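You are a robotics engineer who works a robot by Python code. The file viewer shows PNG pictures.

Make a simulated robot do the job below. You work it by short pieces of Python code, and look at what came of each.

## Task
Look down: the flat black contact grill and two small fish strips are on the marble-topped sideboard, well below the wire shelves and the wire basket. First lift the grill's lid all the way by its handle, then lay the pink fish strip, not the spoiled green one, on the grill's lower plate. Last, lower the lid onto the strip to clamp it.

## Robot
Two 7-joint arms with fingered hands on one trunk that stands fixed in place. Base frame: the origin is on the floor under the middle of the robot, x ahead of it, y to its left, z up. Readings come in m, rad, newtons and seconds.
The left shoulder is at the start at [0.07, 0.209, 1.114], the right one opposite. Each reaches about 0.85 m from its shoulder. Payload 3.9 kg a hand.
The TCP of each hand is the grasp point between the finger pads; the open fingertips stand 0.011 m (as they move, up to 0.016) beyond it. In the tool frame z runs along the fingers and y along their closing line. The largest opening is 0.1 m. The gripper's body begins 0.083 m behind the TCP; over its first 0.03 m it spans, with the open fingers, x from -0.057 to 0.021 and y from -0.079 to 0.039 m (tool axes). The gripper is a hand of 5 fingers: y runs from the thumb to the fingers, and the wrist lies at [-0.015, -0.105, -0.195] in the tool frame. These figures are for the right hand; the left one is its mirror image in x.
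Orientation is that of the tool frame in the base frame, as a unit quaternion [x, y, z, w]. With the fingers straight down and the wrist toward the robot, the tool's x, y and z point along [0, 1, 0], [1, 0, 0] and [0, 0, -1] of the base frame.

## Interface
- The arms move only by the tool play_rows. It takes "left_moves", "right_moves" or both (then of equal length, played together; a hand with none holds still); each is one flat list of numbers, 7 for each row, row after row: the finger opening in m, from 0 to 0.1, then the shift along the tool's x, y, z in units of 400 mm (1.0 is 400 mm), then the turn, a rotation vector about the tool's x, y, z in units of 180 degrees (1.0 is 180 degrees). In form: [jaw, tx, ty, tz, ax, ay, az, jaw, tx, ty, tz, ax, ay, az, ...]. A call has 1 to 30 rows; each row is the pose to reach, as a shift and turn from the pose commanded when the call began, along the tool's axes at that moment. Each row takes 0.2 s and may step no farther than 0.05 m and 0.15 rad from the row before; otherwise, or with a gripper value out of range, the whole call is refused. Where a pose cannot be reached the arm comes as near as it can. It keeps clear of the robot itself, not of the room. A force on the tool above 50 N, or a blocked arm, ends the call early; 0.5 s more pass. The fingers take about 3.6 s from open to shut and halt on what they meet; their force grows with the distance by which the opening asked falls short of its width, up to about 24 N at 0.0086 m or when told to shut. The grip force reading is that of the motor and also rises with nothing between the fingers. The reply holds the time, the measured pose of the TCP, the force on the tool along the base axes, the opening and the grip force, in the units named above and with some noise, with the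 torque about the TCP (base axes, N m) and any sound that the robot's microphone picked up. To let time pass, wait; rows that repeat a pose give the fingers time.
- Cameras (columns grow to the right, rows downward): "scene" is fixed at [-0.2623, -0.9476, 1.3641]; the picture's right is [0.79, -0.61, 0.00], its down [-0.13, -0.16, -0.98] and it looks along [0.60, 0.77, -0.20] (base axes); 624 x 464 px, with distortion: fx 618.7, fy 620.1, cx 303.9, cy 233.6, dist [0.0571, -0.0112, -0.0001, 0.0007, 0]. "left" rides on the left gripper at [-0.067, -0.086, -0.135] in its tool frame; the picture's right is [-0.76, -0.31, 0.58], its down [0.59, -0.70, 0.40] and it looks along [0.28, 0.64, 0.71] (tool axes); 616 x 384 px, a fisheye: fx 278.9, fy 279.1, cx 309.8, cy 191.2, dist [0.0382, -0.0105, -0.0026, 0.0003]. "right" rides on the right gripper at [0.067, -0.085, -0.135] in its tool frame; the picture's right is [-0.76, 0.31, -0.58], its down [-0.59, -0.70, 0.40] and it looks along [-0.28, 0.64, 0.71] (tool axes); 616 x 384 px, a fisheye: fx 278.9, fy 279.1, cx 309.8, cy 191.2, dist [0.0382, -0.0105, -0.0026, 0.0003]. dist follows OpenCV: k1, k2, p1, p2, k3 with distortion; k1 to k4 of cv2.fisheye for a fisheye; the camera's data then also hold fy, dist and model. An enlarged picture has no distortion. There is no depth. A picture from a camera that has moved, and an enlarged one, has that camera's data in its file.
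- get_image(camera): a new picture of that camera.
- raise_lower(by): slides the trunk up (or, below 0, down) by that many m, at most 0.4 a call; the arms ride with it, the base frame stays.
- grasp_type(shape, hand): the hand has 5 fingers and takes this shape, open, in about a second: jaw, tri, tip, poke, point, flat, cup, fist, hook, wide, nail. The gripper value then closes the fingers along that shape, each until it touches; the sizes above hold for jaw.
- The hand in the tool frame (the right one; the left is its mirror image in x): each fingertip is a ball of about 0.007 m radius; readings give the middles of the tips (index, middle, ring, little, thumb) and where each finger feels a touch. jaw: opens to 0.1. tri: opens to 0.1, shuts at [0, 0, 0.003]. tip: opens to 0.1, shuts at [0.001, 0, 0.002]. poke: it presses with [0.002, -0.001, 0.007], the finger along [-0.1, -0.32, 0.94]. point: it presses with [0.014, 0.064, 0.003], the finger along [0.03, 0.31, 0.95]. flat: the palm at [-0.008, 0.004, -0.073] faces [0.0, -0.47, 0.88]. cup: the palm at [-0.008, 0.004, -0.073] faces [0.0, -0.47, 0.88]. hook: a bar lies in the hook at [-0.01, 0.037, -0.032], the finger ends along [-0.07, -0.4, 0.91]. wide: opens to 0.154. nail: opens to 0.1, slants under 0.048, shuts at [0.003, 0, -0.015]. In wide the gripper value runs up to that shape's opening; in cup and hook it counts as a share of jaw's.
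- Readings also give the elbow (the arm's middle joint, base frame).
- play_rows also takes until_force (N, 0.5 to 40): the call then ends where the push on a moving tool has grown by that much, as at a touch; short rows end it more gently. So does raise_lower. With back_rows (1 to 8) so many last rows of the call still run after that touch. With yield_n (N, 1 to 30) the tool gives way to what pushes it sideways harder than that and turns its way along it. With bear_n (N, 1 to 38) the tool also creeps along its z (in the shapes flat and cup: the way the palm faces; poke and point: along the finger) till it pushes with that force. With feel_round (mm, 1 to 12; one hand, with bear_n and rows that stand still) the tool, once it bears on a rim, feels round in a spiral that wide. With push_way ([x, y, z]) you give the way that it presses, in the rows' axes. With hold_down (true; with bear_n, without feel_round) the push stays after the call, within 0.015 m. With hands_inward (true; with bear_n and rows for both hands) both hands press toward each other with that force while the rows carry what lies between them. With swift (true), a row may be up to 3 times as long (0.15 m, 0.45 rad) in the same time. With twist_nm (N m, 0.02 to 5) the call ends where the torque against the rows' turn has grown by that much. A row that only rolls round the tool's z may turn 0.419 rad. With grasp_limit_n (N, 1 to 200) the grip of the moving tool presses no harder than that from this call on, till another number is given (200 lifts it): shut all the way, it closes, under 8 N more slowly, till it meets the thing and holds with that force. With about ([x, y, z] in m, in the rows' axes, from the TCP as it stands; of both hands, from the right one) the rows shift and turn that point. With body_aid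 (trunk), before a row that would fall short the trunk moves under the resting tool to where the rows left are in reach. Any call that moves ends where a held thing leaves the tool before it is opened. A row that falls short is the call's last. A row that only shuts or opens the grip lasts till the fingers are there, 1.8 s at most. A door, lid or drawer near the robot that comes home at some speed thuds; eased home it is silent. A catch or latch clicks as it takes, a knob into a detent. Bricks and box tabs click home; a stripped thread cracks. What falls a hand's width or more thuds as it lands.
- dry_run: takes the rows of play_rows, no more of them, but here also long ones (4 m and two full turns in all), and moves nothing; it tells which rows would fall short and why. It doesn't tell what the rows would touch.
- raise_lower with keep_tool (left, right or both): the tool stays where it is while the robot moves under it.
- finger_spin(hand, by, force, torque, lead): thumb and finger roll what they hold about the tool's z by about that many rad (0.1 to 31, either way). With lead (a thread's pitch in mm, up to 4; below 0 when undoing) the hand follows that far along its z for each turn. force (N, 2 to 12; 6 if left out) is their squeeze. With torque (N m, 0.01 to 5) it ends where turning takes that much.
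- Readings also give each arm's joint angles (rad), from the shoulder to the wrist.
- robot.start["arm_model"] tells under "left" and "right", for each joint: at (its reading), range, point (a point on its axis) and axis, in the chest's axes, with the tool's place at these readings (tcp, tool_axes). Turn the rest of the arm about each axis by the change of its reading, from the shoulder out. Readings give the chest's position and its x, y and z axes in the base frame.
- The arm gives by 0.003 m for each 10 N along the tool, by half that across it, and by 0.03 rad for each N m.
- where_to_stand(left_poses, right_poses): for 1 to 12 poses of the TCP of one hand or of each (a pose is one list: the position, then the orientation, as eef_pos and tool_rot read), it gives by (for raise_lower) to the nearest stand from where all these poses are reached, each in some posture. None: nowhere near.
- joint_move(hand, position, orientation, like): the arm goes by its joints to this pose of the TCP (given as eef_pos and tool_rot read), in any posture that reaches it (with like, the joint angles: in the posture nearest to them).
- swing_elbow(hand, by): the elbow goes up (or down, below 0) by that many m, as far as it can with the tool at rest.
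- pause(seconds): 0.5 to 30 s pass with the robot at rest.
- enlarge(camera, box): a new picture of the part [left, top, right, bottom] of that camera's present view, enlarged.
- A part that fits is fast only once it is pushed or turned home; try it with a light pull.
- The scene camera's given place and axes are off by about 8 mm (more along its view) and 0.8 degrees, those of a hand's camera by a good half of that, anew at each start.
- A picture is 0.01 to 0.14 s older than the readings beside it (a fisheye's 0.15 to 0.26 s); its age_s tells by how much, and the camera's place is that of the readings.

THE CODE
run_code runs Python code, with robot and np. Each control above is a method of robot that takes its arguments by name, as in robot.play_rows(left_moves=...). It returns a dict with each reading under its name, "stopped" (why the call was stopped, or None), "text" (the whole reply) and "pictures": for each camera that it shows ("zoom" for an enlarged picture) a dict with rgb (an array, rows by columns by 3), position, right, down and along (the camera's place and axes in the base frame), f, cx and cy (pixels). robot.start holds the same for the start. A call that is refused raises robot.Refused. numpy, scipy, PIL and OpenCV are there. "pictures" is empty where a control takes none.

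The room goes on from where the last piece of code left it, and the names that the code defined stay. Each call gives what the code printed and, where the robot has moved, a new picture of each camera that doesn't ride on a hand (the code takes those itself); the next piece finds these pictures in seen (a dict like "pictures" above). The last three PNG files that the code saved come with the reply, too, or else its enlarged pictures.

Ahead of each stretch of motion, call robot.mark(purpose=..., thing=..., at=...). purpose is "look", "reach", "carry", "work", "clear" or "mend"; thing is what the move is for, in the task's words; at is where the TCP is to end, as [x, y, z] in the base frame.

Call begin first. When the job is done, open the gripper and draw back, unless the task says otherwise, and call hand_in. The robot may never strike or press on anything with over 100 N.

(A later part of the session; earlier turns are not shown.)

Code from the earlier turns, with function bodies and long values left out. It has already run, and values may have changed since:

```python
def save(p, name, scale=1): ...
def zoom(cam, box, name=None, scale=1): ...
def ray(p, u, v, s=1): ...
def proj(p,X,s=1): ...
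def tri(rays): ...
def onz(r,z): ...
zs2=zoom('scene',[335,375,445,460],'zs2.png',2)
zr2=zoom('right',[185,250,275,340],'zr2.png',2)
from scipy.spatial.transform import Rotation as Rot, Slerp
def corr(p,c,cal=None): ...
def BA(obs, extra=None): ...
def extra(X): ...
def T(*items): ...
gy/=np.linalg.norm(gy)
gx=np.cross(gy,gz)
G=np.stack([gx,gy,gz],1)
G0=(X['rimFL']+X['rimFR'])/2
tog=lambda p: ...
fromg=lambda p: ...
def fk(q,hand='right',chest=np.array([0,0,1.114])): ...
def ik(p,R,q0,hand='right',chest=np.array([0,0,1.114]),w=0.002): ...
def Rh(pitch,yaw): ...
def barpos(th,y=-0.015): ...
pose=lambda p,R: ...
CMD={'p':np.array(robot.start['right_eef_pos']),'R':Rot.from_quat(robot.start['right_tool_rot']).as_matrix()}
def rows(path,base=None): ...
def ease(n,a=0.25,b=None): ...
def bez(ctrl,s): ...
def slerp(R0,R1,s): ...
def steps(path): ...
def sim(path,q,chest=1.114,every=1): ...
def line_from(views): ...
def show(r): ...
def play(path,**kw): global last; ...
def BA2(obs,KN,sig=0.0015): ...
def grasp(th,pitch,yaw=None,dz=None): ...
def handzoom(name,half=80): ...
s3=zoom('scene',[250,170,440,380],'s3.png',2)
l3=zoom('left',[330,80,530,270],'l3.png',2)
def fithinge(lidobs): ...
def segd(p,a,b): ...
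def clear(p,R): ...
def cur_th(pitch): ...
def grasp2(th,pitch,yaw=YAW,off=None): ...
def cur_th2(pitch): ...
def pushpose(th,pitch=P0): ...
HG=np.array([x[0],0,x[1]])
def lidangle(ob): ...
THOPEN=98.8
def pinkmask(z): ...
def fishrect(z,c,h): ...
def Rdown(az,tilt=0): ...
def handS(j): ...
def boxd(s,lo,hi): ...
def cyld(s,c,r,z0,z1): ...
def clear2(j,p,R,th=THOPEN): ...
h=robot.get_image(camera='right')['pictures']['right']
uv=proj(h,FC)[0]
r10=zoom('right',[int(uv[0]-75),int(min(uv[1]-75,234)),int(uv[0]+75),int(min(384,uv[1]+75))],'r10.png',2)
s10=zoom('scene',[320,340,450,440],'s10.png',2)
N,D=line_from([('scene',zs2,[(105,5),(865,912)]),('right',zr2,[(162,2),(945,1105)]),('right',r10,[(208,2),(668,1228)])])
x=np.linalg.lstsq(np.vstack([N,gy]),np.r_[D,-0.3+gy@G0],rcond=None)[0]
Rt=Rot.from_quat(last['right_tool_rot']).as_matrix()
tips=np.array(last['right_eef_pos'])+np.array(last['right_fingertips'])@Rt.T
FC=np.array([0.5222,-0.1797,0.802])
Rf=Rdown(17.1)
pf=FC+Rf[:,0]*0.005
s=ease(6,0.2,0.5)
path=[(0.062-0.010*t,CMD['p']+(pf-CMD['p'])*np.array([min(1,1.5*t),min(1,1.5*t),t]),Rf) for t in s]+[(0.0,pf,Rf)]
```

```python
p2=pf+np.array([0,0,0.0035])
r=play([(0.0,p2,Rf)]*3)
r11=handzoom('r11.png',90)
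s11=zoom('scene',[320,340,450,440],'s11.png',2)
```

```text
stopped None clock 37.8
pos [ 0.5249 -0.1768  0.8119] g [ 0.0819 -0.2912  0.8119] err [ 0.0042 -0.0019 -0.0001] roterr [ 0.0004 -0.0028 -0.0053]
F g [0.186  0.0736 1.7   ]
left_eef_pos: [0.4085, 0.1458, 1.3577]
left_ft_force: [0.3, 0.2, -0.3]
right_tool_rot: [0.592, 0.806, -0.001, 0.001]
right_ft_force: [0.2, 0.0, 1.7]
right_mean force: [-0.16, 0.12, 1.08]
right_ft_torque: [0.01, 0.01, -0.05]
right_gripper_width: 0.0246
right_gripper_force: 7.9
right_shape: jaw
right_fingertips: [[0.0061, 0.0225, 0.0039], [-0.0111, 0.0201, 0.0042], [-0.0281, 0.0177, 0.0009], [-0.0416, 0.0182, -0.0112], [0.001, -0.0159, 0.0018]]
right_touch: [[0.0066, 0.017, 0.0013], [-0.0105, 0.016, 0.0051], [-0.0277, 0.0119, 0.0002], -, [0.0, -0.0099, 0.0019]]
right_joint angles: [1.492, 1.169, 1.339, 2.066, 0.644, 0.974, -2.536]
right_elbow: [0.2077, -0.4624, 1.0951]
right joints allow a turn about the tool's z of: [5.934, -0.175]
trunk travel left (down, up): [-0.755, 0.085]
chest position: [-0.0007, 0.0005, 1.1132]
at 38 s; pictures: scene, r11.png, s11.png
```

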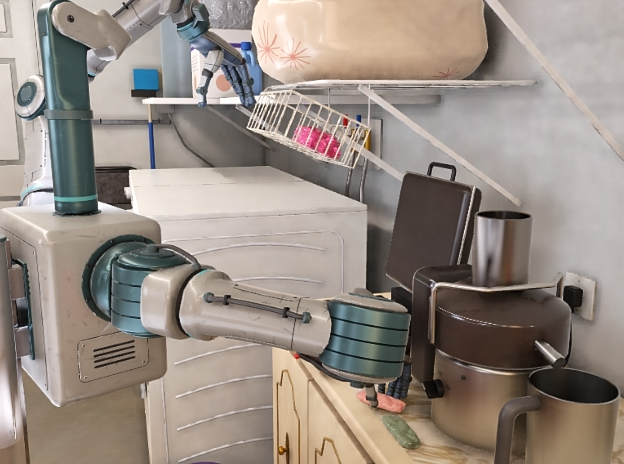

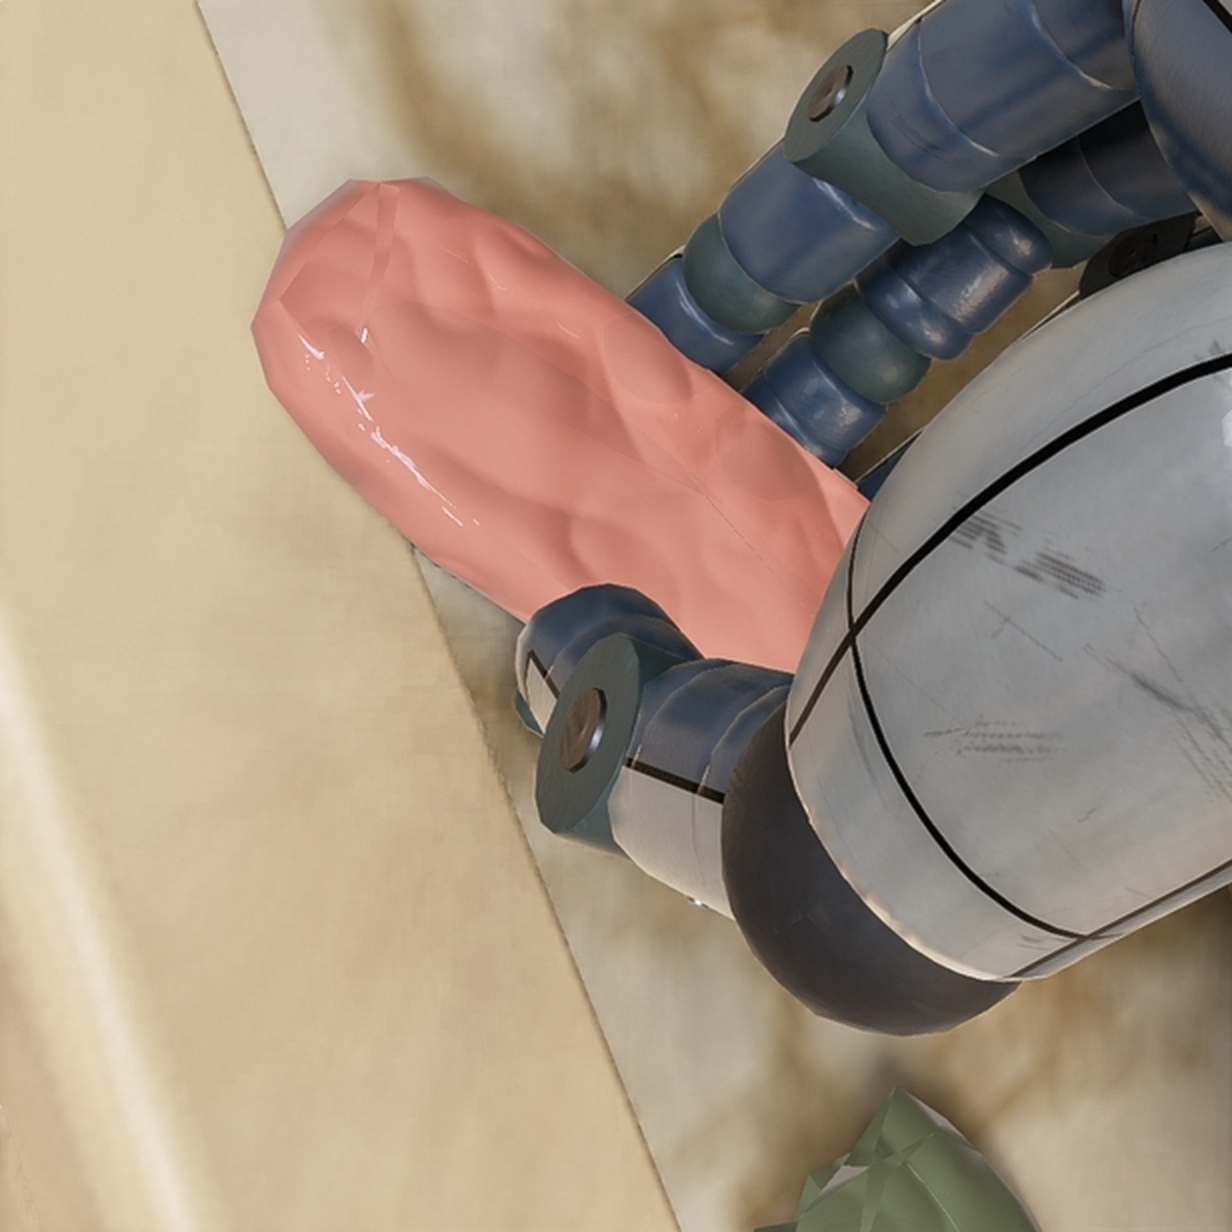

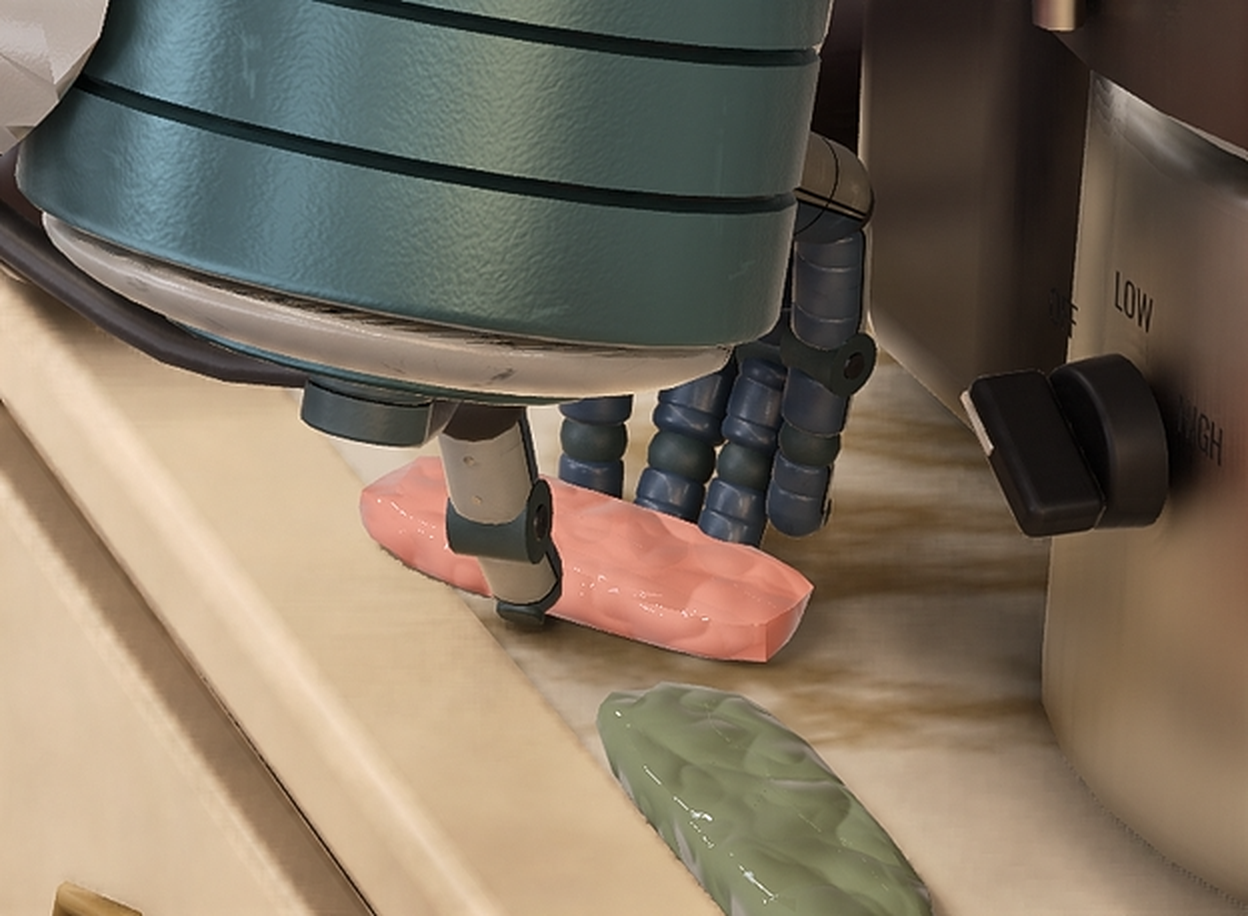

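```python
pp=fromg([0.145,0.0,0.895]); a=CMD['p'].copy()
ctrl=[a,a+np.array([-0.012,0,0.14]),fromg([0.105,-0.10,0.985]),pp+np.array([0,0,0.035]),pp]
s=ease(14,0.3,0.3)
path=[(0.0,p,Rf) for p in bez(ctrl,s)]
print(steps(path))
cl=[clear2(0.03,p,R) for j,p,R in path]
for (j,p,R),c in zip(path,cl): print(tog(p),c,'fish',int(1000*boxd(tog(p+Rf[:,0]*0.05+[0,0,-0.02]),(0,-.162,.8),(.305,.162,.869))))
d=robot.dry_run(right_moves=rows(path+[(0,pp-np.array([0,0,0.018]),Rf)]))['text']; print(d)
sim(path,np.array(last['right_joint angles']),every=4)
if d.startswith('every') and min(min(c['pulp'],c['juic']) for c in cl)>20:
    robot.mark(purpose='carry',thing="the pink fish strip",at=list(map(float,pp-np.array([0,0,0.013]))))
    r=play(path)
    r12=handzoom('r12.png',100)
    s12=zoom('scene',[280,250,420,360],'s12.png',2)
    l12=zoom('left',[340,100,500,260],'l12.png',2)
```

```text
(np.float64(0.039915821180338075), 0.0)
[ 0.077  -0.291   0.8167] {'bask': 399, 'strut': 432, 'pulp': 46, 'juic': 37, 'grill': 92, 'lid': 207} fish 90
[ 0.0761 -0.2901  0.831 ] {'bask': 391, 'strut': 423, 'pulp': 46, 'juic': 38, 'grill': 91, 'lid': 204} fish 89
[ 0.0756 -0.2848  0.8541] {'bask': 377, 'strut': 405, 'pulp': 45, 'juic': 31, 'grill': 88, 'lid': 198} fish 83
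[ 0.0769 -0.2694  0.8834] {'bask': 351, 'strut': 376, 'pulp': 43, 'juic': 37, 'grill': 81, 'lid': 188} fish 68
[ 0.0813 -0.2413  0.9109] {'bask': 314, 'strut': 339, 'pulp': 39, 'juic': 53, 'grill': 64, 'lid': 174} fish 45
[ 0.088  -0.2069  0.93  ] {'bask': 274, 'strut': 301, 'pulp': 32, 'juic': 75, 'grill': 56, 'lid': 158} fish 41
[ 0.0963 -0.1696  0.9415] {'bask': 235, 'strut': 266, 'pulp': 26, 'juic': 98, 'grill': 60, 'lid': 144} fish 52
[ 0.1057 -0.1311  0.9465] {'bask': 196, 'strut': 237, 'pulp': 44, 'juic': 124, 'grill': 65, 'lid': 133} fish 57
[ 0.1159 -0.0926  0.9454] {'bask': 160, 'strut': 213, 'pulp': 67, 'juic': 148, 'grill': 64, 'lid': 123} fish 56
[ 0.1267 -0.0551  0.9381] {'bask': 129, 'strut': 199, 'pulp': 91, 'juic': 168, 'grill': 57, 'lid': 111} fish 49
[ 0.136  -0.0256  0.9258] {'bask': 110, 'strut': 195, 'pulp': 106, 'juic': 181, 'grill': 44, 'lid': 100} fish 36
[ 0.1422 -0.0076  0.9117] {'bask': 105, 'strut': 200, 'pulp': 111, 'juic': 188, 'grill': 30, 'lid': 91} fish 22
[ 0.1447 -0.0006  0.8997] {'bask': 108, 'strut': 207, 'pulp': 110, 'juic': 190, 'grill': 18, 'lid': 88} fish 10
[ 0.145 -0.     0.895] {'bask': 111, 'strut': 211, 'pulp': 109, 'juic': 190, 'grill': 14, 'lid': 87} fish 6
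every row is in reach
right fingertips at the last pose, as now bent (base frame): [[0.711, 0.082, 0.872], [0.714, 0.065, 0.872], [0.718, 0.048, 0.875], [0.722, 0.035, 0.887], [0.676, 0.066, 0.874]]
0 [ 1.5   1.18  1.34  2.08  0.64  0.99 -2.53] 0.0 0.0 elb [-0.11 -0.68  1.1 ] wr [ 0.   -0.37  1.01]
4 [ 1.67  1.04  1.43  2.05  0.79  1.22 -2.63] 0.0 0.0 elb [-0.08 -0.64  1.13] wr [ 0.01 -0.32  1.11]
8 [ 1.7   0.51  1.48  1.54  0.85  1.28 -2.64] 0.0 0.0 elb [-0.04 -0.5   1.14] wr [ 0.04 -0.17  1.14]
12 [ 1.58  0.13  1.49  1.03  0.89  1.16 -2.73] 0.0 0.0 elb [-0.06 -0.39  1.11] wr [ 0.07 -0.08  1.09]
13 [ 1.57  0.13  1.49  1.02  0.88  1.16 -2.73] 0.0 0.0 elb [-0.06 -0.39  1.11] wr [ 0.07 -0.08  1.09]
stopped None clock 41.0
pos [0.692  0.0706 0.8922] g [0.1463 0.0004 0.8922] err [ 0.0013 -0.0001 -0.0028] roterr [ 0.0004 -0.0028 -0.0053]
F g [ 0.4475  0.4997 -1.1   ]
left_eef_pos: [0.407, 0.1466, 1.3577]
left_ft_force: [-0.3, 0.7, -0.6]
right_tool_rot: [0.592, 0.806, -0.001, 0.001]
right_ft_force: [0.6, 0.3, -1.1]
right_ft_torque: [0.0, 0.0, 0.01]
right_gripper_width: 0.0251
right_gripper_force: 7.3
right_shape: jaw
right_fingertips: [[0.0062, 0.0209, 0.0035], [-0.0112, 0.019, 0.004], [-0.0281, 0.0177, 0.0009], [-0.0427, 0.016, -0.0106], [0.001, -0.0159, 0.0018]]
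right_touch: [[0.0069, 0.0158, 0.0013], [-0.0106, 0.0139, 0.0047], [-0.027, 0.012, 0.0006], -, [-0.0004, -0.0104, 0.0019]]
right_joint angles: [1.564, 0.122, 1.492, 1.004, 0.885, 1.148, -2.737]
right_elbow: [0.3572, -0.2124, 1.1148]
right joints allow a turn about the tool's z of: [0.873, -0.175]
trunk travel left (down, up): [-0.755, 0.085]
chest position: [-0.0004, -0.0007, 1.1162]
at 41 s; pictures: scene, r12.png, s12.png, l12.png
```

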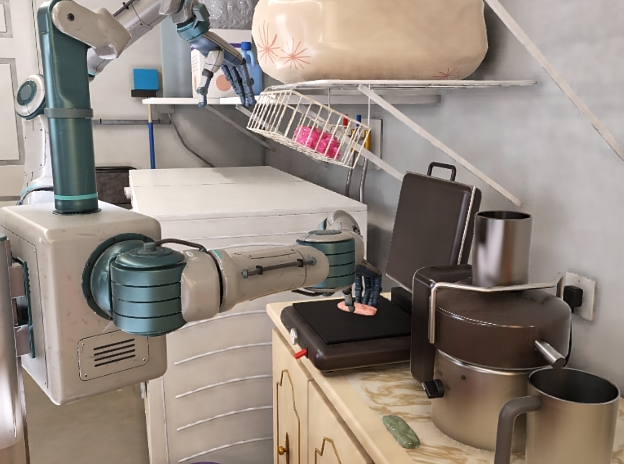

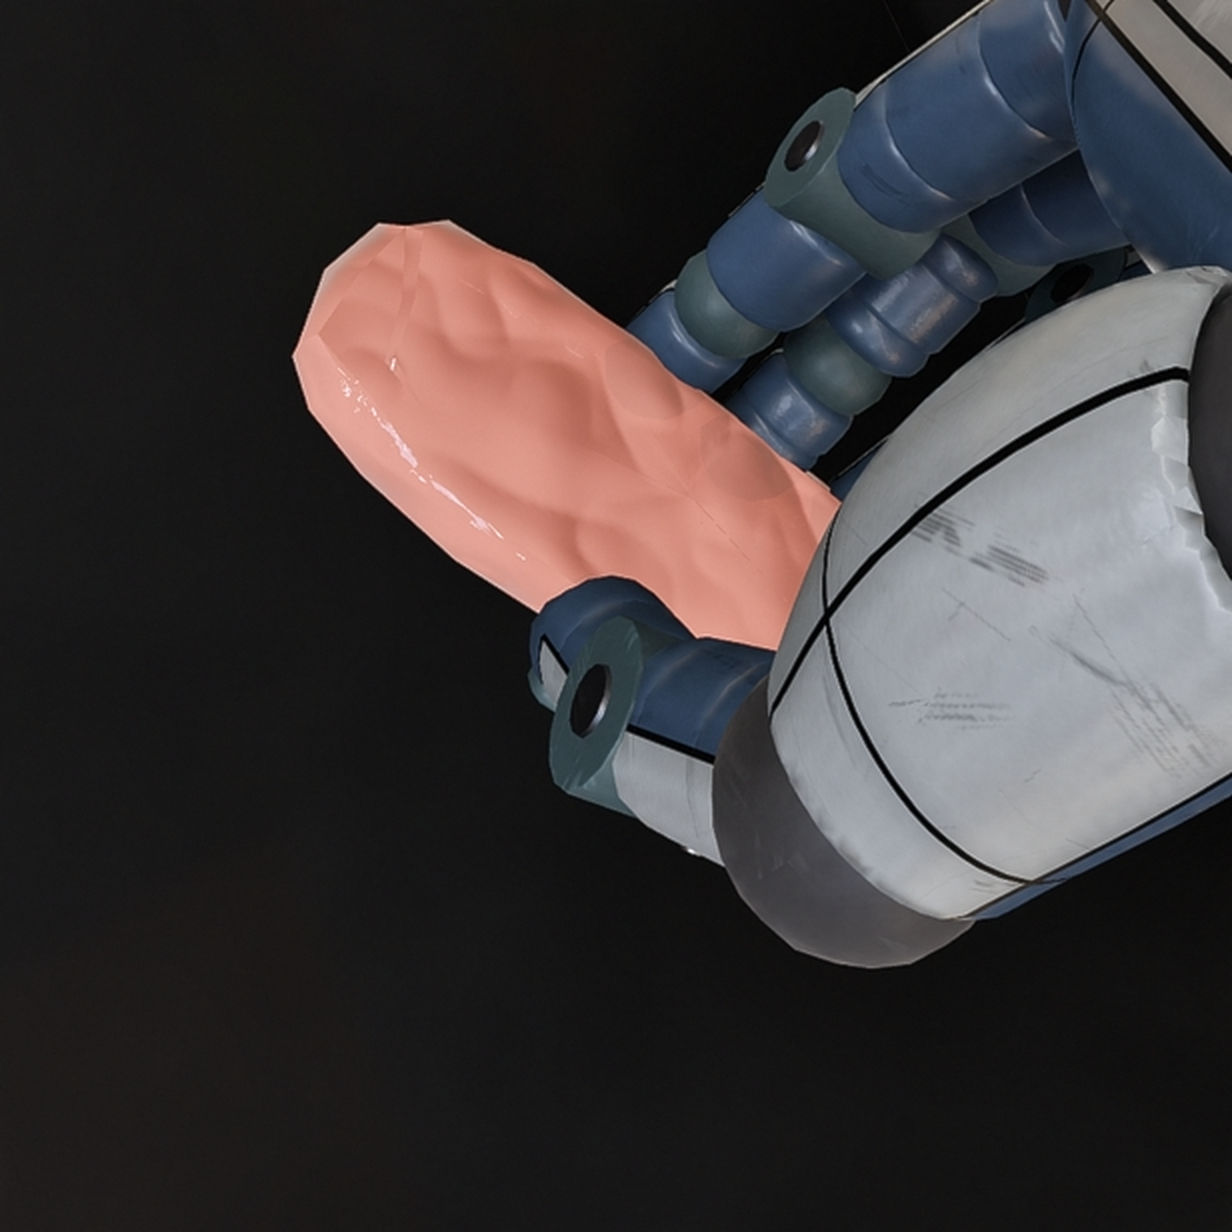

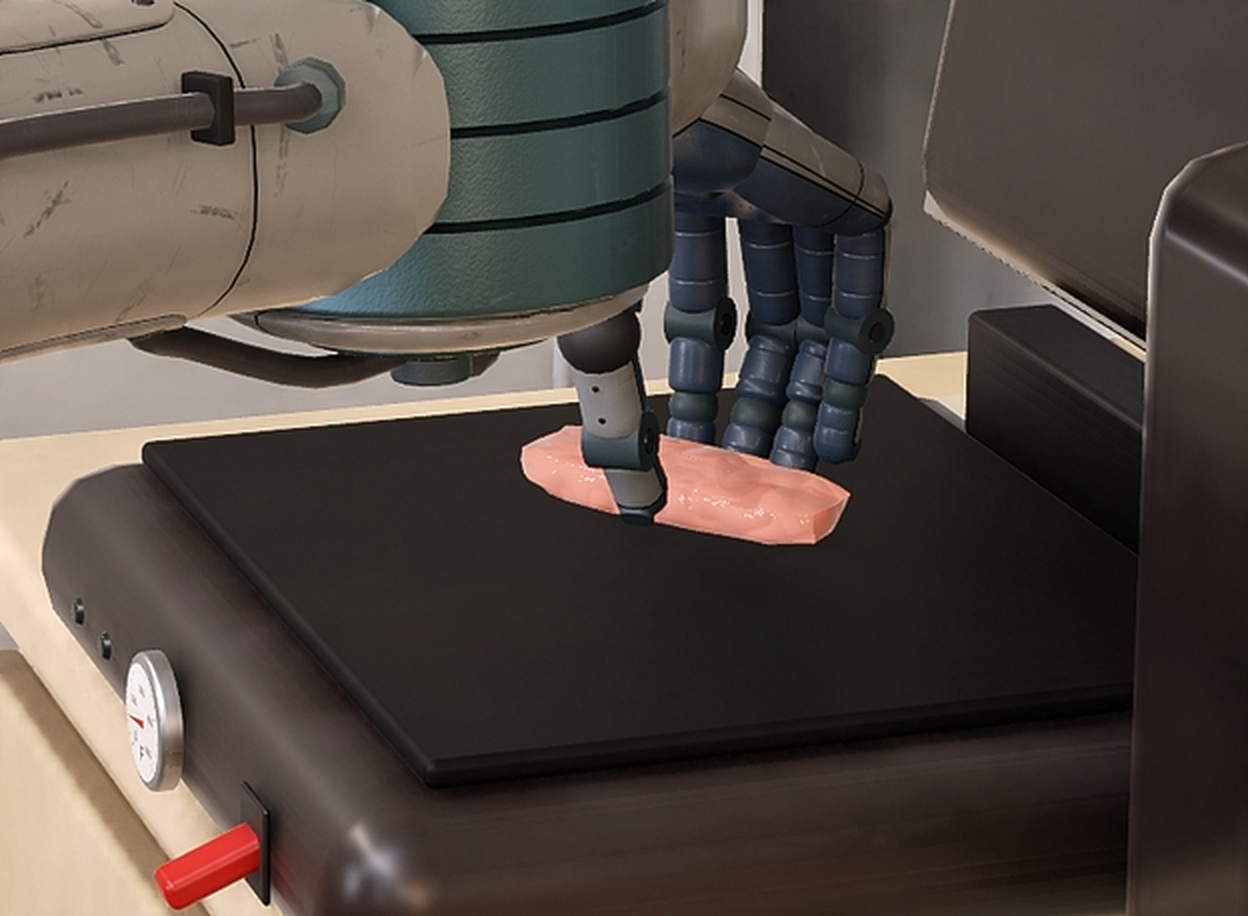

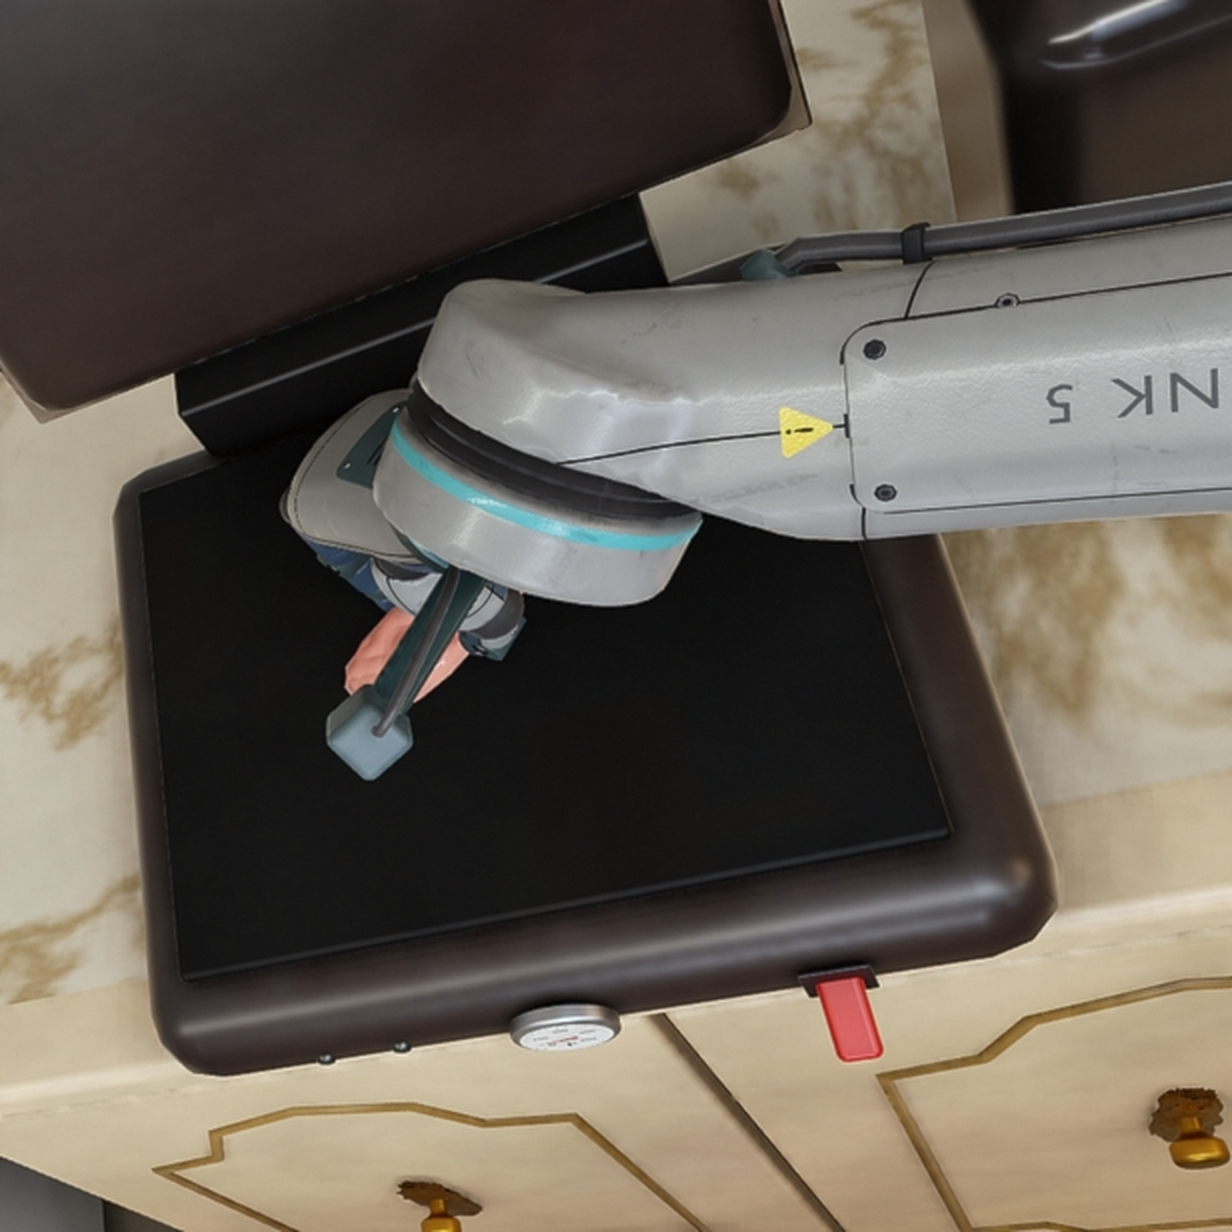

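```python
a=CMD['p'].copy()
path=[(0.0,a-np.array([0,0,d]),Rf) for d in (0.004,0.007,0.0095,0.012,0.0145,0.017,0.0195,0.022)]
r=play(path,until_force=2)
s12=zoom('scene',[280,250,420,360],'s12.png',2)
s13=zoom('scene',[405,135,495,205],'s13.png',2)
l13=zoom('left',[305,0,385,65],'l13.png',2)
```

```text
stopped stopped in row 6 (right hand): the force on the tool changed by as much as was asked; the commanded pose now lies on the row's line, as far along as the tool got clock 42.8
pos [0.6919 0.0686 0.8833] g [ 0.1469 -0.0015  0.8833] err [0. 0. 0.] roterr [0. 0. 0.]
F g [ 0.4087  0.0542 -0.3   ]
left_eef_pos: [0.4065, 0.1466, 1.3579]
left_ft_force: [-0.9, -0.1, -0.7]
right_tool_rot: [0.593, 0.805, 0.0, 0.001]
right_ft_force: [0.4, -0.1, -0.3]
right_ft_torque: [0.0, -0.01, -0.02]
right_gripper_width: 0.0254
right_gripper_force: 8.1
right_shape: jaw
right_fingertips: [[0.0062, 0.0209, 0.0035], [-0.0111, 0.0202, 0.0039], [-0.0281, 0.0177, 0.0009], [-0.0427, 0.016, -0.0106], [0.0001, -0.0157, 0.001]]
right_touch: [[0.0063, 0.0168, 0.0008], [-0.01, 0.015, 0.0033], [-0.0274, 0.012, 0.0008], -, [-0.0002, -0.0097, 0.0014]]
right_joint angles: [1.541, 0.131, 1.508, 1.011, 0.859, 1.145, -2.733]
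right_elbow: [0.3607, -0.2173, 1.1028]
right joints allow a turn about the tool's z of: [0.873, -0.175]
trunk travel left (down, up): [-0.757, 0.083]
chest position: [-0.0007, 0.0005, 1.1131]
stopped in row 6 (right hand): the force on the tool changed by as much as was asked; the commanded pose now lies on the row's line, as far along as the tool got
at 43 s; pictures: scene, s12.png, s13.png, l13.png
```

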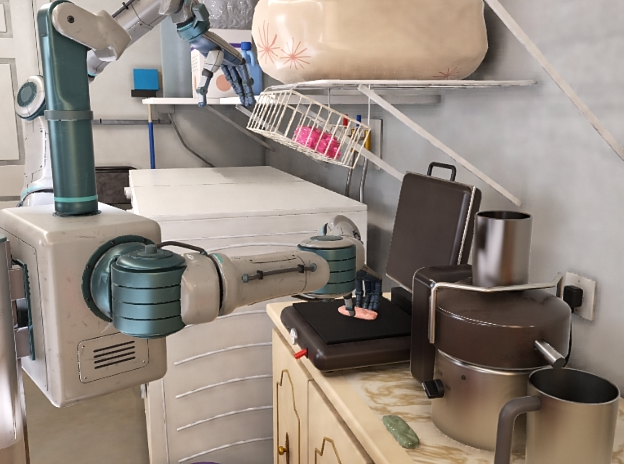

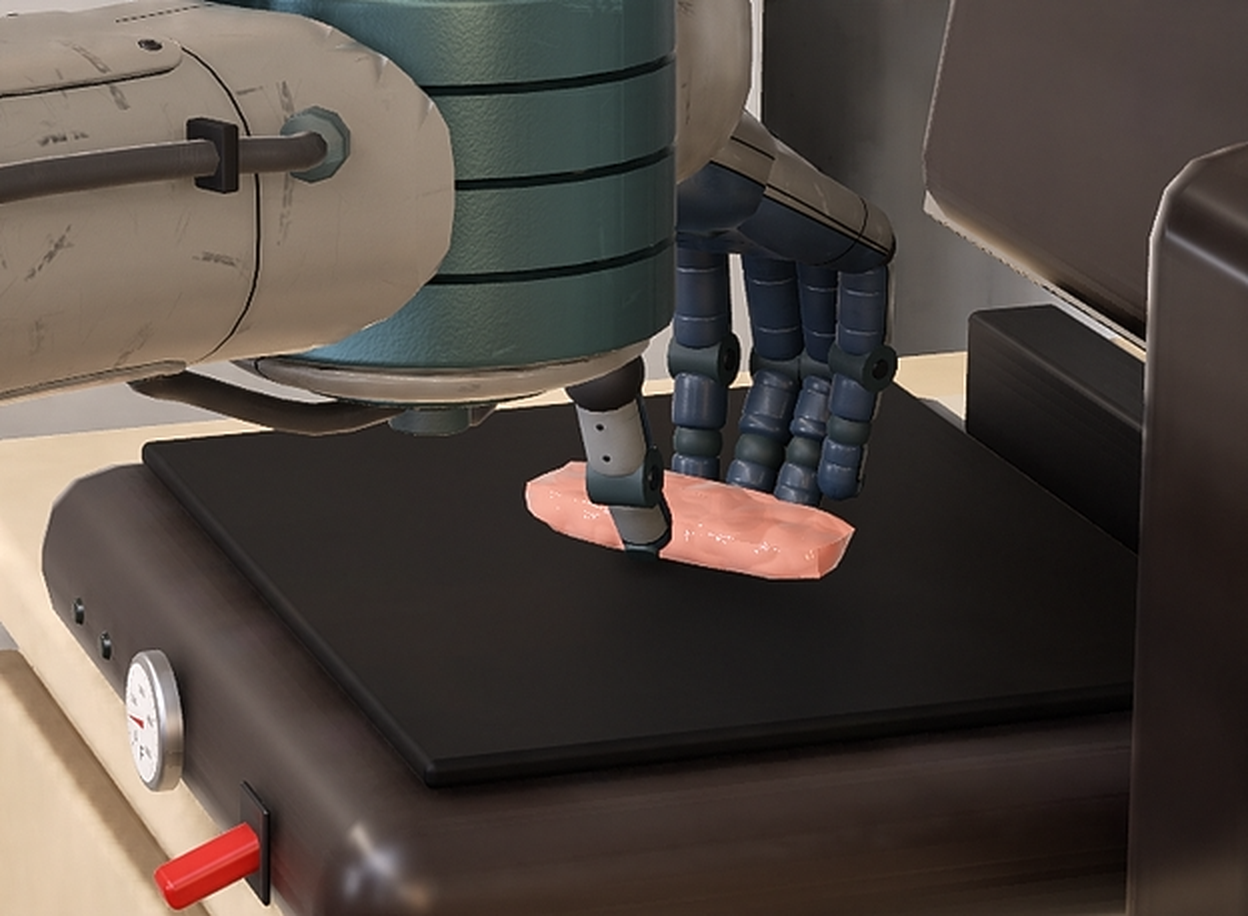

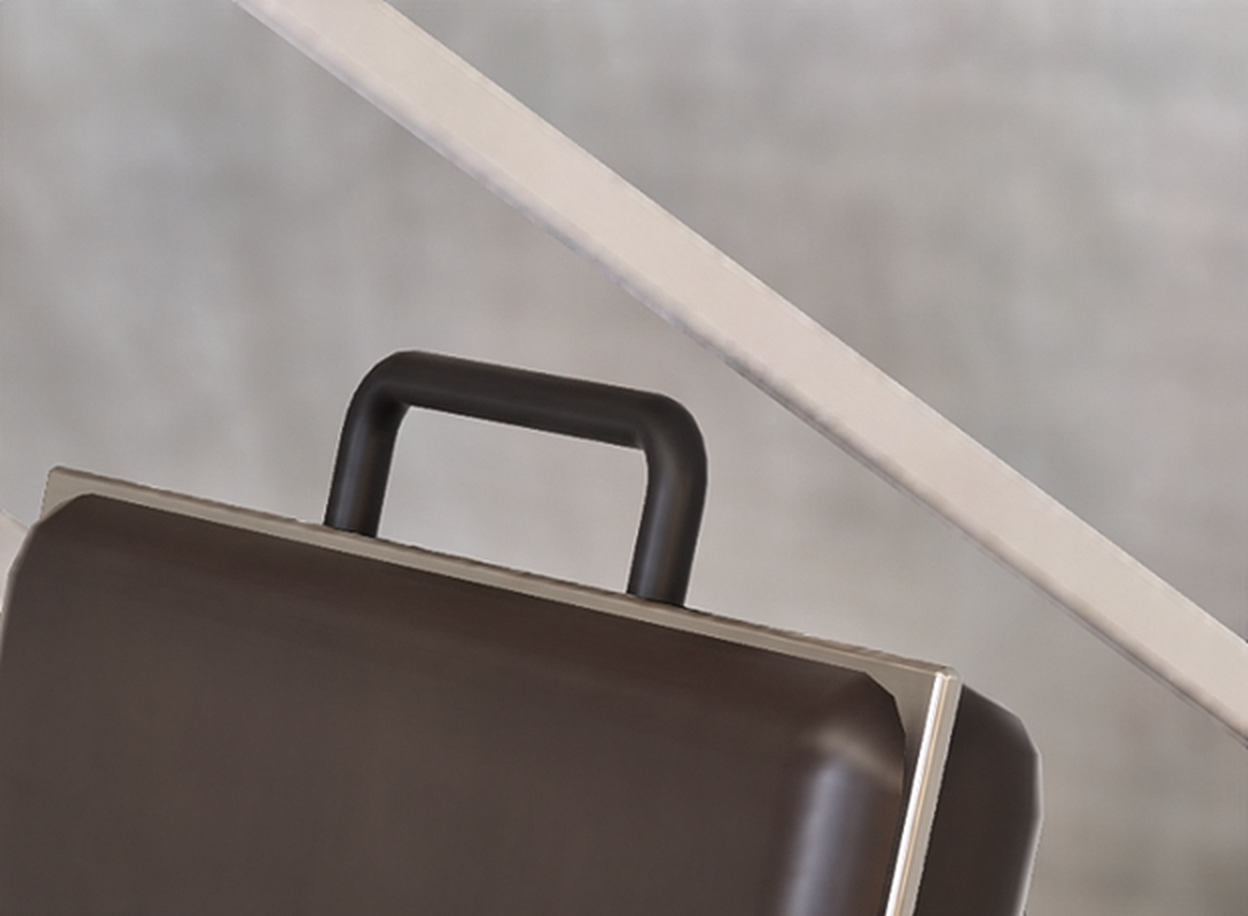

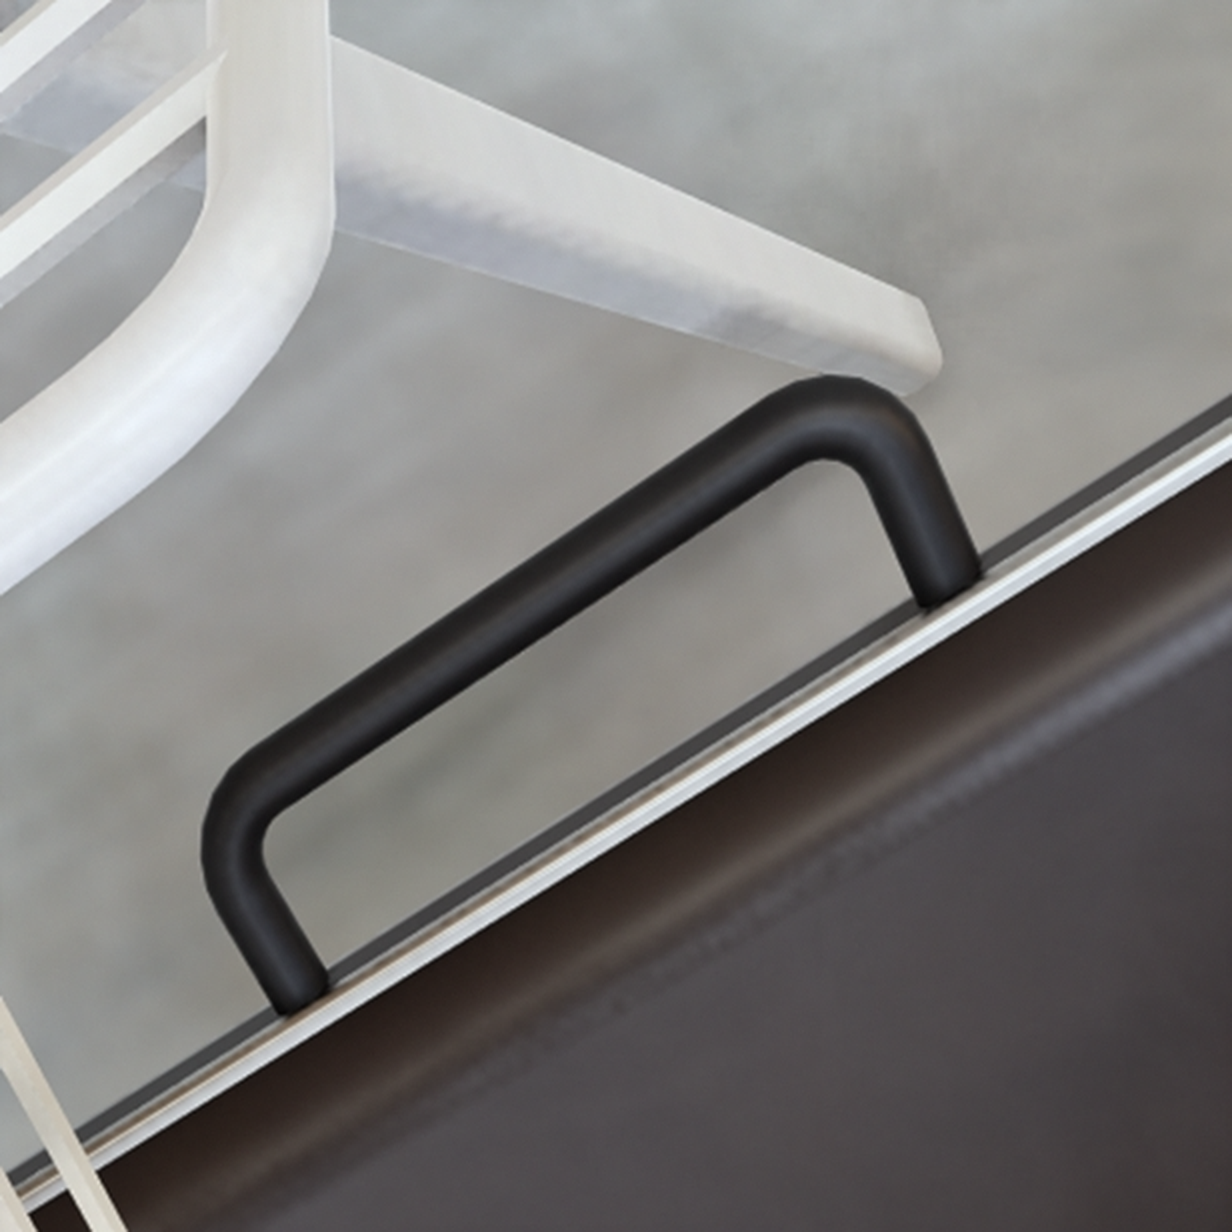

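```python
for n,a,b in [('hR',(655,600),(950,590)),('hL',(350,530),(302,1000)),('cR',(668,430),(848,420)),('cL',(388,388),(238,822))]:
    xx,e=T(('scene',s13,*a),('left',l13,*b)); g=tog(xx); print(n,g,e,HG+Rot.from_euler('y',-THOPEN,degrees=True).apply(g-HG))
for nm,a,b in [('lowL',[(240,5),(1245,742)],[(340,230),(800,367)]),('lowR',[(240,5),(1245,742)],[(340,150),(900,370)]),('upR',[(388,2),(1245,645)],[(335,37),(915,293)])]:
    N,D=line_from([('scene',s13,a),('left',l13,b)])
    print(nm,[tog(np.linalg.solve(np.vstack([N,gx]),np.r_[D,g+gx@G0])) for g in (0.28,0.36)])
def lid2g(p,th): return HG+Rot.from_euler('y',th,degrees=True).apply(np.array(p)-HG)
def hpt(psi):
    a=np.radians(psi); rc=0.012
    return np.array([-0.030+rc-rc*np.cos(a),-0.0548+rc-rc*np.sin(a),0.909]),np.array([-np.sin(a),np.cos(a),0])
HL=np.array([[-0.030,y,0.909] for y in np.linspace(0.045,-0.0428,45)]+[hpt(p)[0] for p in np.linspace(0,90,12)]+[[x,-0.0548,0.909] for x in np.linspace(-0.018,0.002,11)])
def handC(hs):
    a,b,c,d,t=hs
    F=[[(0.013,0.026,-0.076,.0105),(0.009,0.021+.55*a,-0.034,.0105),(0.0075,0.013+.8*a,-0.014,.008),(0.006,0.007+a,0.003,.0075)],
       [(-0.010,0.030,-0.076,.0105),(-0.010,0.028+.5*b,-0.031,.0105),(-.0105,.016+.8*b,-.012,.008),(-0.011,0.007+b,0.004,.0075)],
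       [(-0.030,0.025,-0.077,.0105),(-0.028,0.024+.5*c,-0.033,.0105),(-.028,.015+.8*c,-.015,.008),(-0.0275,0.007+c,0.0005,.0075)],
       [(-0.048,0.016,-0.078,.010),(-0.046,0.018+.5*d,-0.043,.0095),(-.044,.013+.8*d,-.027,.0075),(-0.043,0.009+d,-0.012,.007)],
       [(0.005,-0.033-.2*t,-0.085,.018),(0.002,-0.031-.45*t,-0.055,.012),(0,-0.016-.8*t,-0.022,.0095),(0,-0.007-t,0.0025,.0075)]]
    out=[];idx=[]
    for k,f in enumerate(F):
        f=np.array(f)
        for i in range(3):
            for u in np.linspace(0,1,5)[(i>0):]: out.append(f[i]+(f[i+1]-f[i])*u); idx.append(k)
    out+=[[0.067,-0.095,-0.15,.028],[-.015,-.06,-.135,.048],[-.015,-.105,-.195,.065],[-.035,-.02,-.105,.025]]; idx+=[5,6,6,6]
    return np.array(out),np.array(idx)
def segD(S,a,b):
    a=np.array(a);b=np.array(b);t=np.clip((S-a)@(b-a)/((b-a)@(b-a)),0,1);return np.linalg.norm(S-a-t[:,None]*(b-a),axis=1)
def boxD(S,lo,hi): return np.linalg.norm(np.maximum(0,np.maximum(np.array(lo)-S,S-np.array(hi))),axis=1)
def clear3(HC,p,R,th):
    H,idx=HC; S=tog(p+H[:,:3]@R.T); r=H[:,3]; L=lid2g(S,-th)
    bask=np.minimum(np.minimum(segD(S,(.148,.029,1.21),(-.037,.029,1.293)),segD(S,(.148,.029,1.21),(.189,.029,1.298))),segD(S,(.148,.029,1.21),(.148,.3,1.21)))-r
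    strut=segD(S,(.12,-.04,1.397),(.543,-.04,1.119))-.009-r
    lid=np.minimum(boxD(L,(0.018,-.143,.903),(.26,.143,.918))-.016,boxD(L,(0,-.161,.899),(.278,.161,.903)))-r
    hd=np.linalg.norm(L[:,None]-HL[None],axis=2).min(1)-.0055-r
    return dict(bask=round(1000*bask.min()),strut=round(1000*strut.min(),1),lid=(round(1000*lid.min(),1),int(idx[lid.argmin()])),hd=[round(float(1000*hd[idx==k].min()),1) for k in range(5)])
def cgrasp(th,psi,pitch,yaw,dz=0.006,droll=0):
    c,t=hpt(psi); c=fromg(lid2g(c,th)); t=G@Rot.from_euler('y',th,degrees=True).apply(t)
    R=Rh(pitch,yaw); tt=t@R; roll=np.arctan2(tt[1],tt[0])+np.radians(droll)
    R=R@Rot.from_euler('z',roll).as_matrix()
    return c-R@np.array([0.001,0,-dz]),R
def reach(p,R): return np.linalg.norm(p+R@np.array([-.015,-.105,-.195])-np.array([.07,-.209,1.114]))
HO=handC([.011]*5); res=[]
for psi in (30,40,45,50,55,60,70):
  for pitch in (5,15,25,35,45):
    for yaw in (20,30,40,50,60):
      for dr in (-15,0,15):
        p,R=cgrasp(THOPEN,psi,pitch,yaw,droll=dr); c=clear3(HO,p,R,THOPEN)
        sc=min(c['strut'],c['lid'][0],min(c['hd'])+2,c['bask']-10,(0.613-reach(p,R))*1000+4)
        res.append((round(sc,1),psi,pitch,yaw,dr,round(reach(p,R),3),c))
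res.sort(key=lambda x:-x[0])
for x in res[:15]: print(str(x).replace('np.float64',''))
```

```text
hR [ 0.3533 -0.0536  1.1829] [0.3, 0.3] [ 0.0011 -0.0536  0.91  ]
hL [0.3541 0.0578 1.1825] [0.4, 0.4] [0.0014 0.0578 0.9109]
cR [ 0.3558 -0.0506  1.2113] [0.1, 0.1] [-0.0274 -0.0506  0.9081]
cL [0.3582 0.0522 1.2097] [1.2, 1.2] [-0.0261  0.0522  0.9107]
lowL [array([ 0.28  , -0.0372,  1.2834]), array([ 0.36  , -0.0375,  1.2306])]
lowR [array([ 0.28  , -0.0464,  1.2809]), array([ 0.36  , -0.0456,  1.2283])]
upR [array([ 0.28  , -0.0438,  1.2999]), array([ 0.36  , -0.0449,  1.2461])]
((0.2), 60, 35, 40, -15, (0.612), {'bask': 63, 'strut': (0.2), 'lid': ((1.0), 3), 'hd': [5.6, 10.2, 17.4, 30.4, 2.9]})
((0.1), 60, 25, 40, -15, (0.608), {'bask': 61, 'strut': (0.6), 'lid': ((0.1), 3), 'hd': [5.7, 10.3, 17.8, 30.0, 2.8]})
((-1.0), 55, 25, 30, -15, (0.618), {'bask': 31, 'strut': (0.1), 'lid': ((2.2), 4), 'hd': [5.8, 10.3, 18.5, 31.7, 1.7]})
((-1.0), 60, 35, 50, -15, (0.605), {'bask': 94, 'strut': (-1.0), 'lid': ((0.7), 3), 'hd': [5.4, 10.3, 16.8, 28.9, 3.5]})
((-1.0), 60, 45, 50, -15, (0.612), {'bask': 98, 'strut': (-1.0), 'lid': ((1.4), 3), 'hd': [5.4, 10.1, 16.3, 29.2, 3.6]})
((-1.3), 55, 25, 40, -15, (0.607), {'bask': 62, 'strut': (-1.3), 'lid': ((3.0), 4), 'hd': [5.7, 10.4, 18.2, 30.8, 2.4]})
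((-1.4), 45, 25, 40, 0, (0.612), {'bask': 58, 'strut': (-1.4), 'lid': ((-0.1), 3), 'hd': [6.6, 9.6, 15.8, 27.1, 3.7]})
((-1.5), 45, 35, 40, 0, (0.617), {'bask': 59, 'strut': (-1.5), 'lid': ((-0.3), 3), 'hd': [6.7, 9.3, 15.0, 27.1, 4.5]})
((-1.5), 50, 15, 30, -15, (0.617), {'bask': 33, 'strut': (-1.5), 'lid': ((0.7), 4), 'hd': [5.8, 10.5, 19.0, 32.0, 1.0]})
((-1.6), 55, 35, 40, -15, (0.61), {'bask': 65, 'strut': (-1.6), 'lid': ((2.9), 4), 'hd': [5.6, 10.3, 17.8, 31.0, 2.6]})
((-1.6), 55, 45, 40, -15, (0.618), {'bask': 69, 'strut': (-1.6), 'lid': ((2.9), 4), 'hd': [5.6, 10.1, 17.4, 31.2, 2.4]})
((-1.8), 60, 45, 60, -15, (0.611), {'bask': 128, 'strut': (-1.8), 'lid': ((-0.2), 3), 'hd': [5.1, 10.2, 15.5, 27.1, 4.2]})
((-2.0), 50, 25, 30, -15, (0.615), {'bask': 33, 'strut': (-2.0), 'lid': ((2.1), 4), 'hd': [5.8, 10.4, 18.6, 32.1, 1.1]})
((-2.0), 55, 15, 40, -15, (0.608), {'bask': 60, 'strut': (-0.7), 'lid': ((-2.0), 3), 'hd': [5.7, 10.5, 18.7, 30.7, 2.3]})
((-2.2), 55, 15, 30, -15, (0.619), {'bask': 31, 'strut': (0.6), 'lid': ((1.0), 4), 'hd': [5.8, 10.4, 18.8, 31.5, 1.6]})
at 43 s; pictures: none, as the robot has not moved
```

```python
from scipy.optimize import minimize
def hpt(psi):
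    a=np.radians(psi); rc=0.011
    return np.array([-0.030+rc-rc*np.cos(a),-0.054+rc-rc*np.sin(a),0.909]),np.array([-np.sin(a),np.cos(a),0])
HL=np.array([[-0.030,y,0.909] for y in np.linspace(0.045,-0.043,60)]+[hpt(p)[0] for p in np.linspace(0,90,30)]+[[x,-0.054,0.909] for x in np.linspace(-0.019,0.002,21)])
sd=np.array([np.cos(np.radians(33.3)),0,-np.sin(np.radians(33.3))]); sn=np.array([-sd[2],0,sd[0]])
def dists(HC,p,R,th):
    H,idx=HC; S=tog(p+H[:,:3]@R.T); r=H[:,3]; L=lid2g(S,-th)
    bask=np.minimum(np.minimum(segD(S,(.148,.029,1.21),(-.037,.029,1.293)),segD(S,(.148,.029,1.21),(.189,.029,1.298))),segD(S,(.148,.029,1.21),(.148,.3,1.21)))-r
    q=S-np.array([0.36,-0.041,1.2285]); q=np.stack([q@sd,q[:,1],q@sn],1)
    strut=boxD(q,(-.3,-.0035,.002),(.25,.0035,.013))-.002-r
    lid=np.minimum(boxD(L,(0.018,-.143,.903),(.26,.143,.918))-.016,boxD(L,(0,-.161,.899),(.278,.161,.903)))-r
    hd=np.linalg.norm(L[:,None]-HL[None],axis=2).min(1)-.0055-r
    return bask,strut,lid,hd
def clear3(HC,p,R,th):
    bask,strut,lid,hd=dists(HC,p,R,th); idx=HC[1]; f=lambda v:round(float(1000*v),1)
    return dict(bask=f(bask.min()),strut=(f(strut.min()),int(strut.argmin())),lid=(f(lid.min()),int(idx[lid.argmin()])),hd=[f(hd[idx==k].min()) for k in range(5)])
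def cg(th,psi,pitch,yaw,dr,dy,dz):
    p,R=cgrasp(th,psi,pitch,yaw,dz,dr); return p-R[:,1]*dy-R[:,0]*0.002,R
for j,dz in ((0.02,0.002),(0.02,0.004),(0.018,0.002)):
    HO=handC([j/2]*5)
    def cost(v):
        psi,pitch,yaw,dr,dy=v
        p,R=cg(THOPEN,np.clip(psi,0,90),pitch,yaw,dr,dy/5000,dz); b,s_,l,h_=dists(HO,p,R,THOPEN)
        m=np.array([s_.min(),l.min()+.001,h_.min()+.001,b.min()-.015,0.617-reach(p,R)])*1000
        return np.log(np.exp(-2*m).sum())/2+max(0,abs(dr)-20)
    best=min((minimize(cost,v0,method='Nelder-Mead',options=dict(maxfev=700)) for v0 in ([60,30,40,-15,5],[45,25,30,5,5])),key=lambda s:s.fun)
    v=best.x; p,R=cg(THOPEN,*v[:4],v[4]/5000,dz); print(j,dz,v.round(1),reach(p,R),clear3(HO,p,R,THOPEN),tog(p),'\n',G.T@R, robot.where_to_stand(right_poses=[pose(p,R)])['by'])
```

```text
0.02 0.002 [46.  18.5 32.3 -4.5  2.9] 0.613650663621077 {'bask': 36.7, 'strut': (2.3, 12), 'lid': (1.6, 3), 'hd': [4.0, 8.1, 17.1, 30.8, 1.3]} [ 0.3583 -0.0514  1.2073] 
 [[-0.1543  0.5772  0.8019]
 [ 0.6192 -0.5759  0.5337]
 [ 0.7699  0.5789 -0.2686]] None
0.02 0.004 [ 55.4  20.9  31.4 -14.5   8.6] 0.6139722741509166 {'bask': 35.0, 'strut': (1.9, 12), 'lid': (1.1, 3), 'hd': [2.9, 8.4, 17.7, 31.4, 0.9]} [ 0.359  -0.051   1.2046] 
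 [[-0.1445  0.5858  0.7974]
 [ 0.6544 -0.5479  0.5211]
 [ 0.7422  0.5972 -0.3042]] None
0.018 0.002 [ 49.9  23.1  30.3 -10.   13.7] 0.6139537521168137 {'bask': 31.7, 'strut': (1.9, 12), 'lid': (1.2, 3), 'hd': [0.8, 5.8, 15.5, 30.3, 0.9]} [ 0.3568 -0.0509  1.2054] 
 [[-0.1172  0.5966  0.7939]
 [ 0.6735 -0.5398  0.505 ]
 [ 0.7298  0.5939 -0.3386]] None
at 43 s; pictures: scene
```

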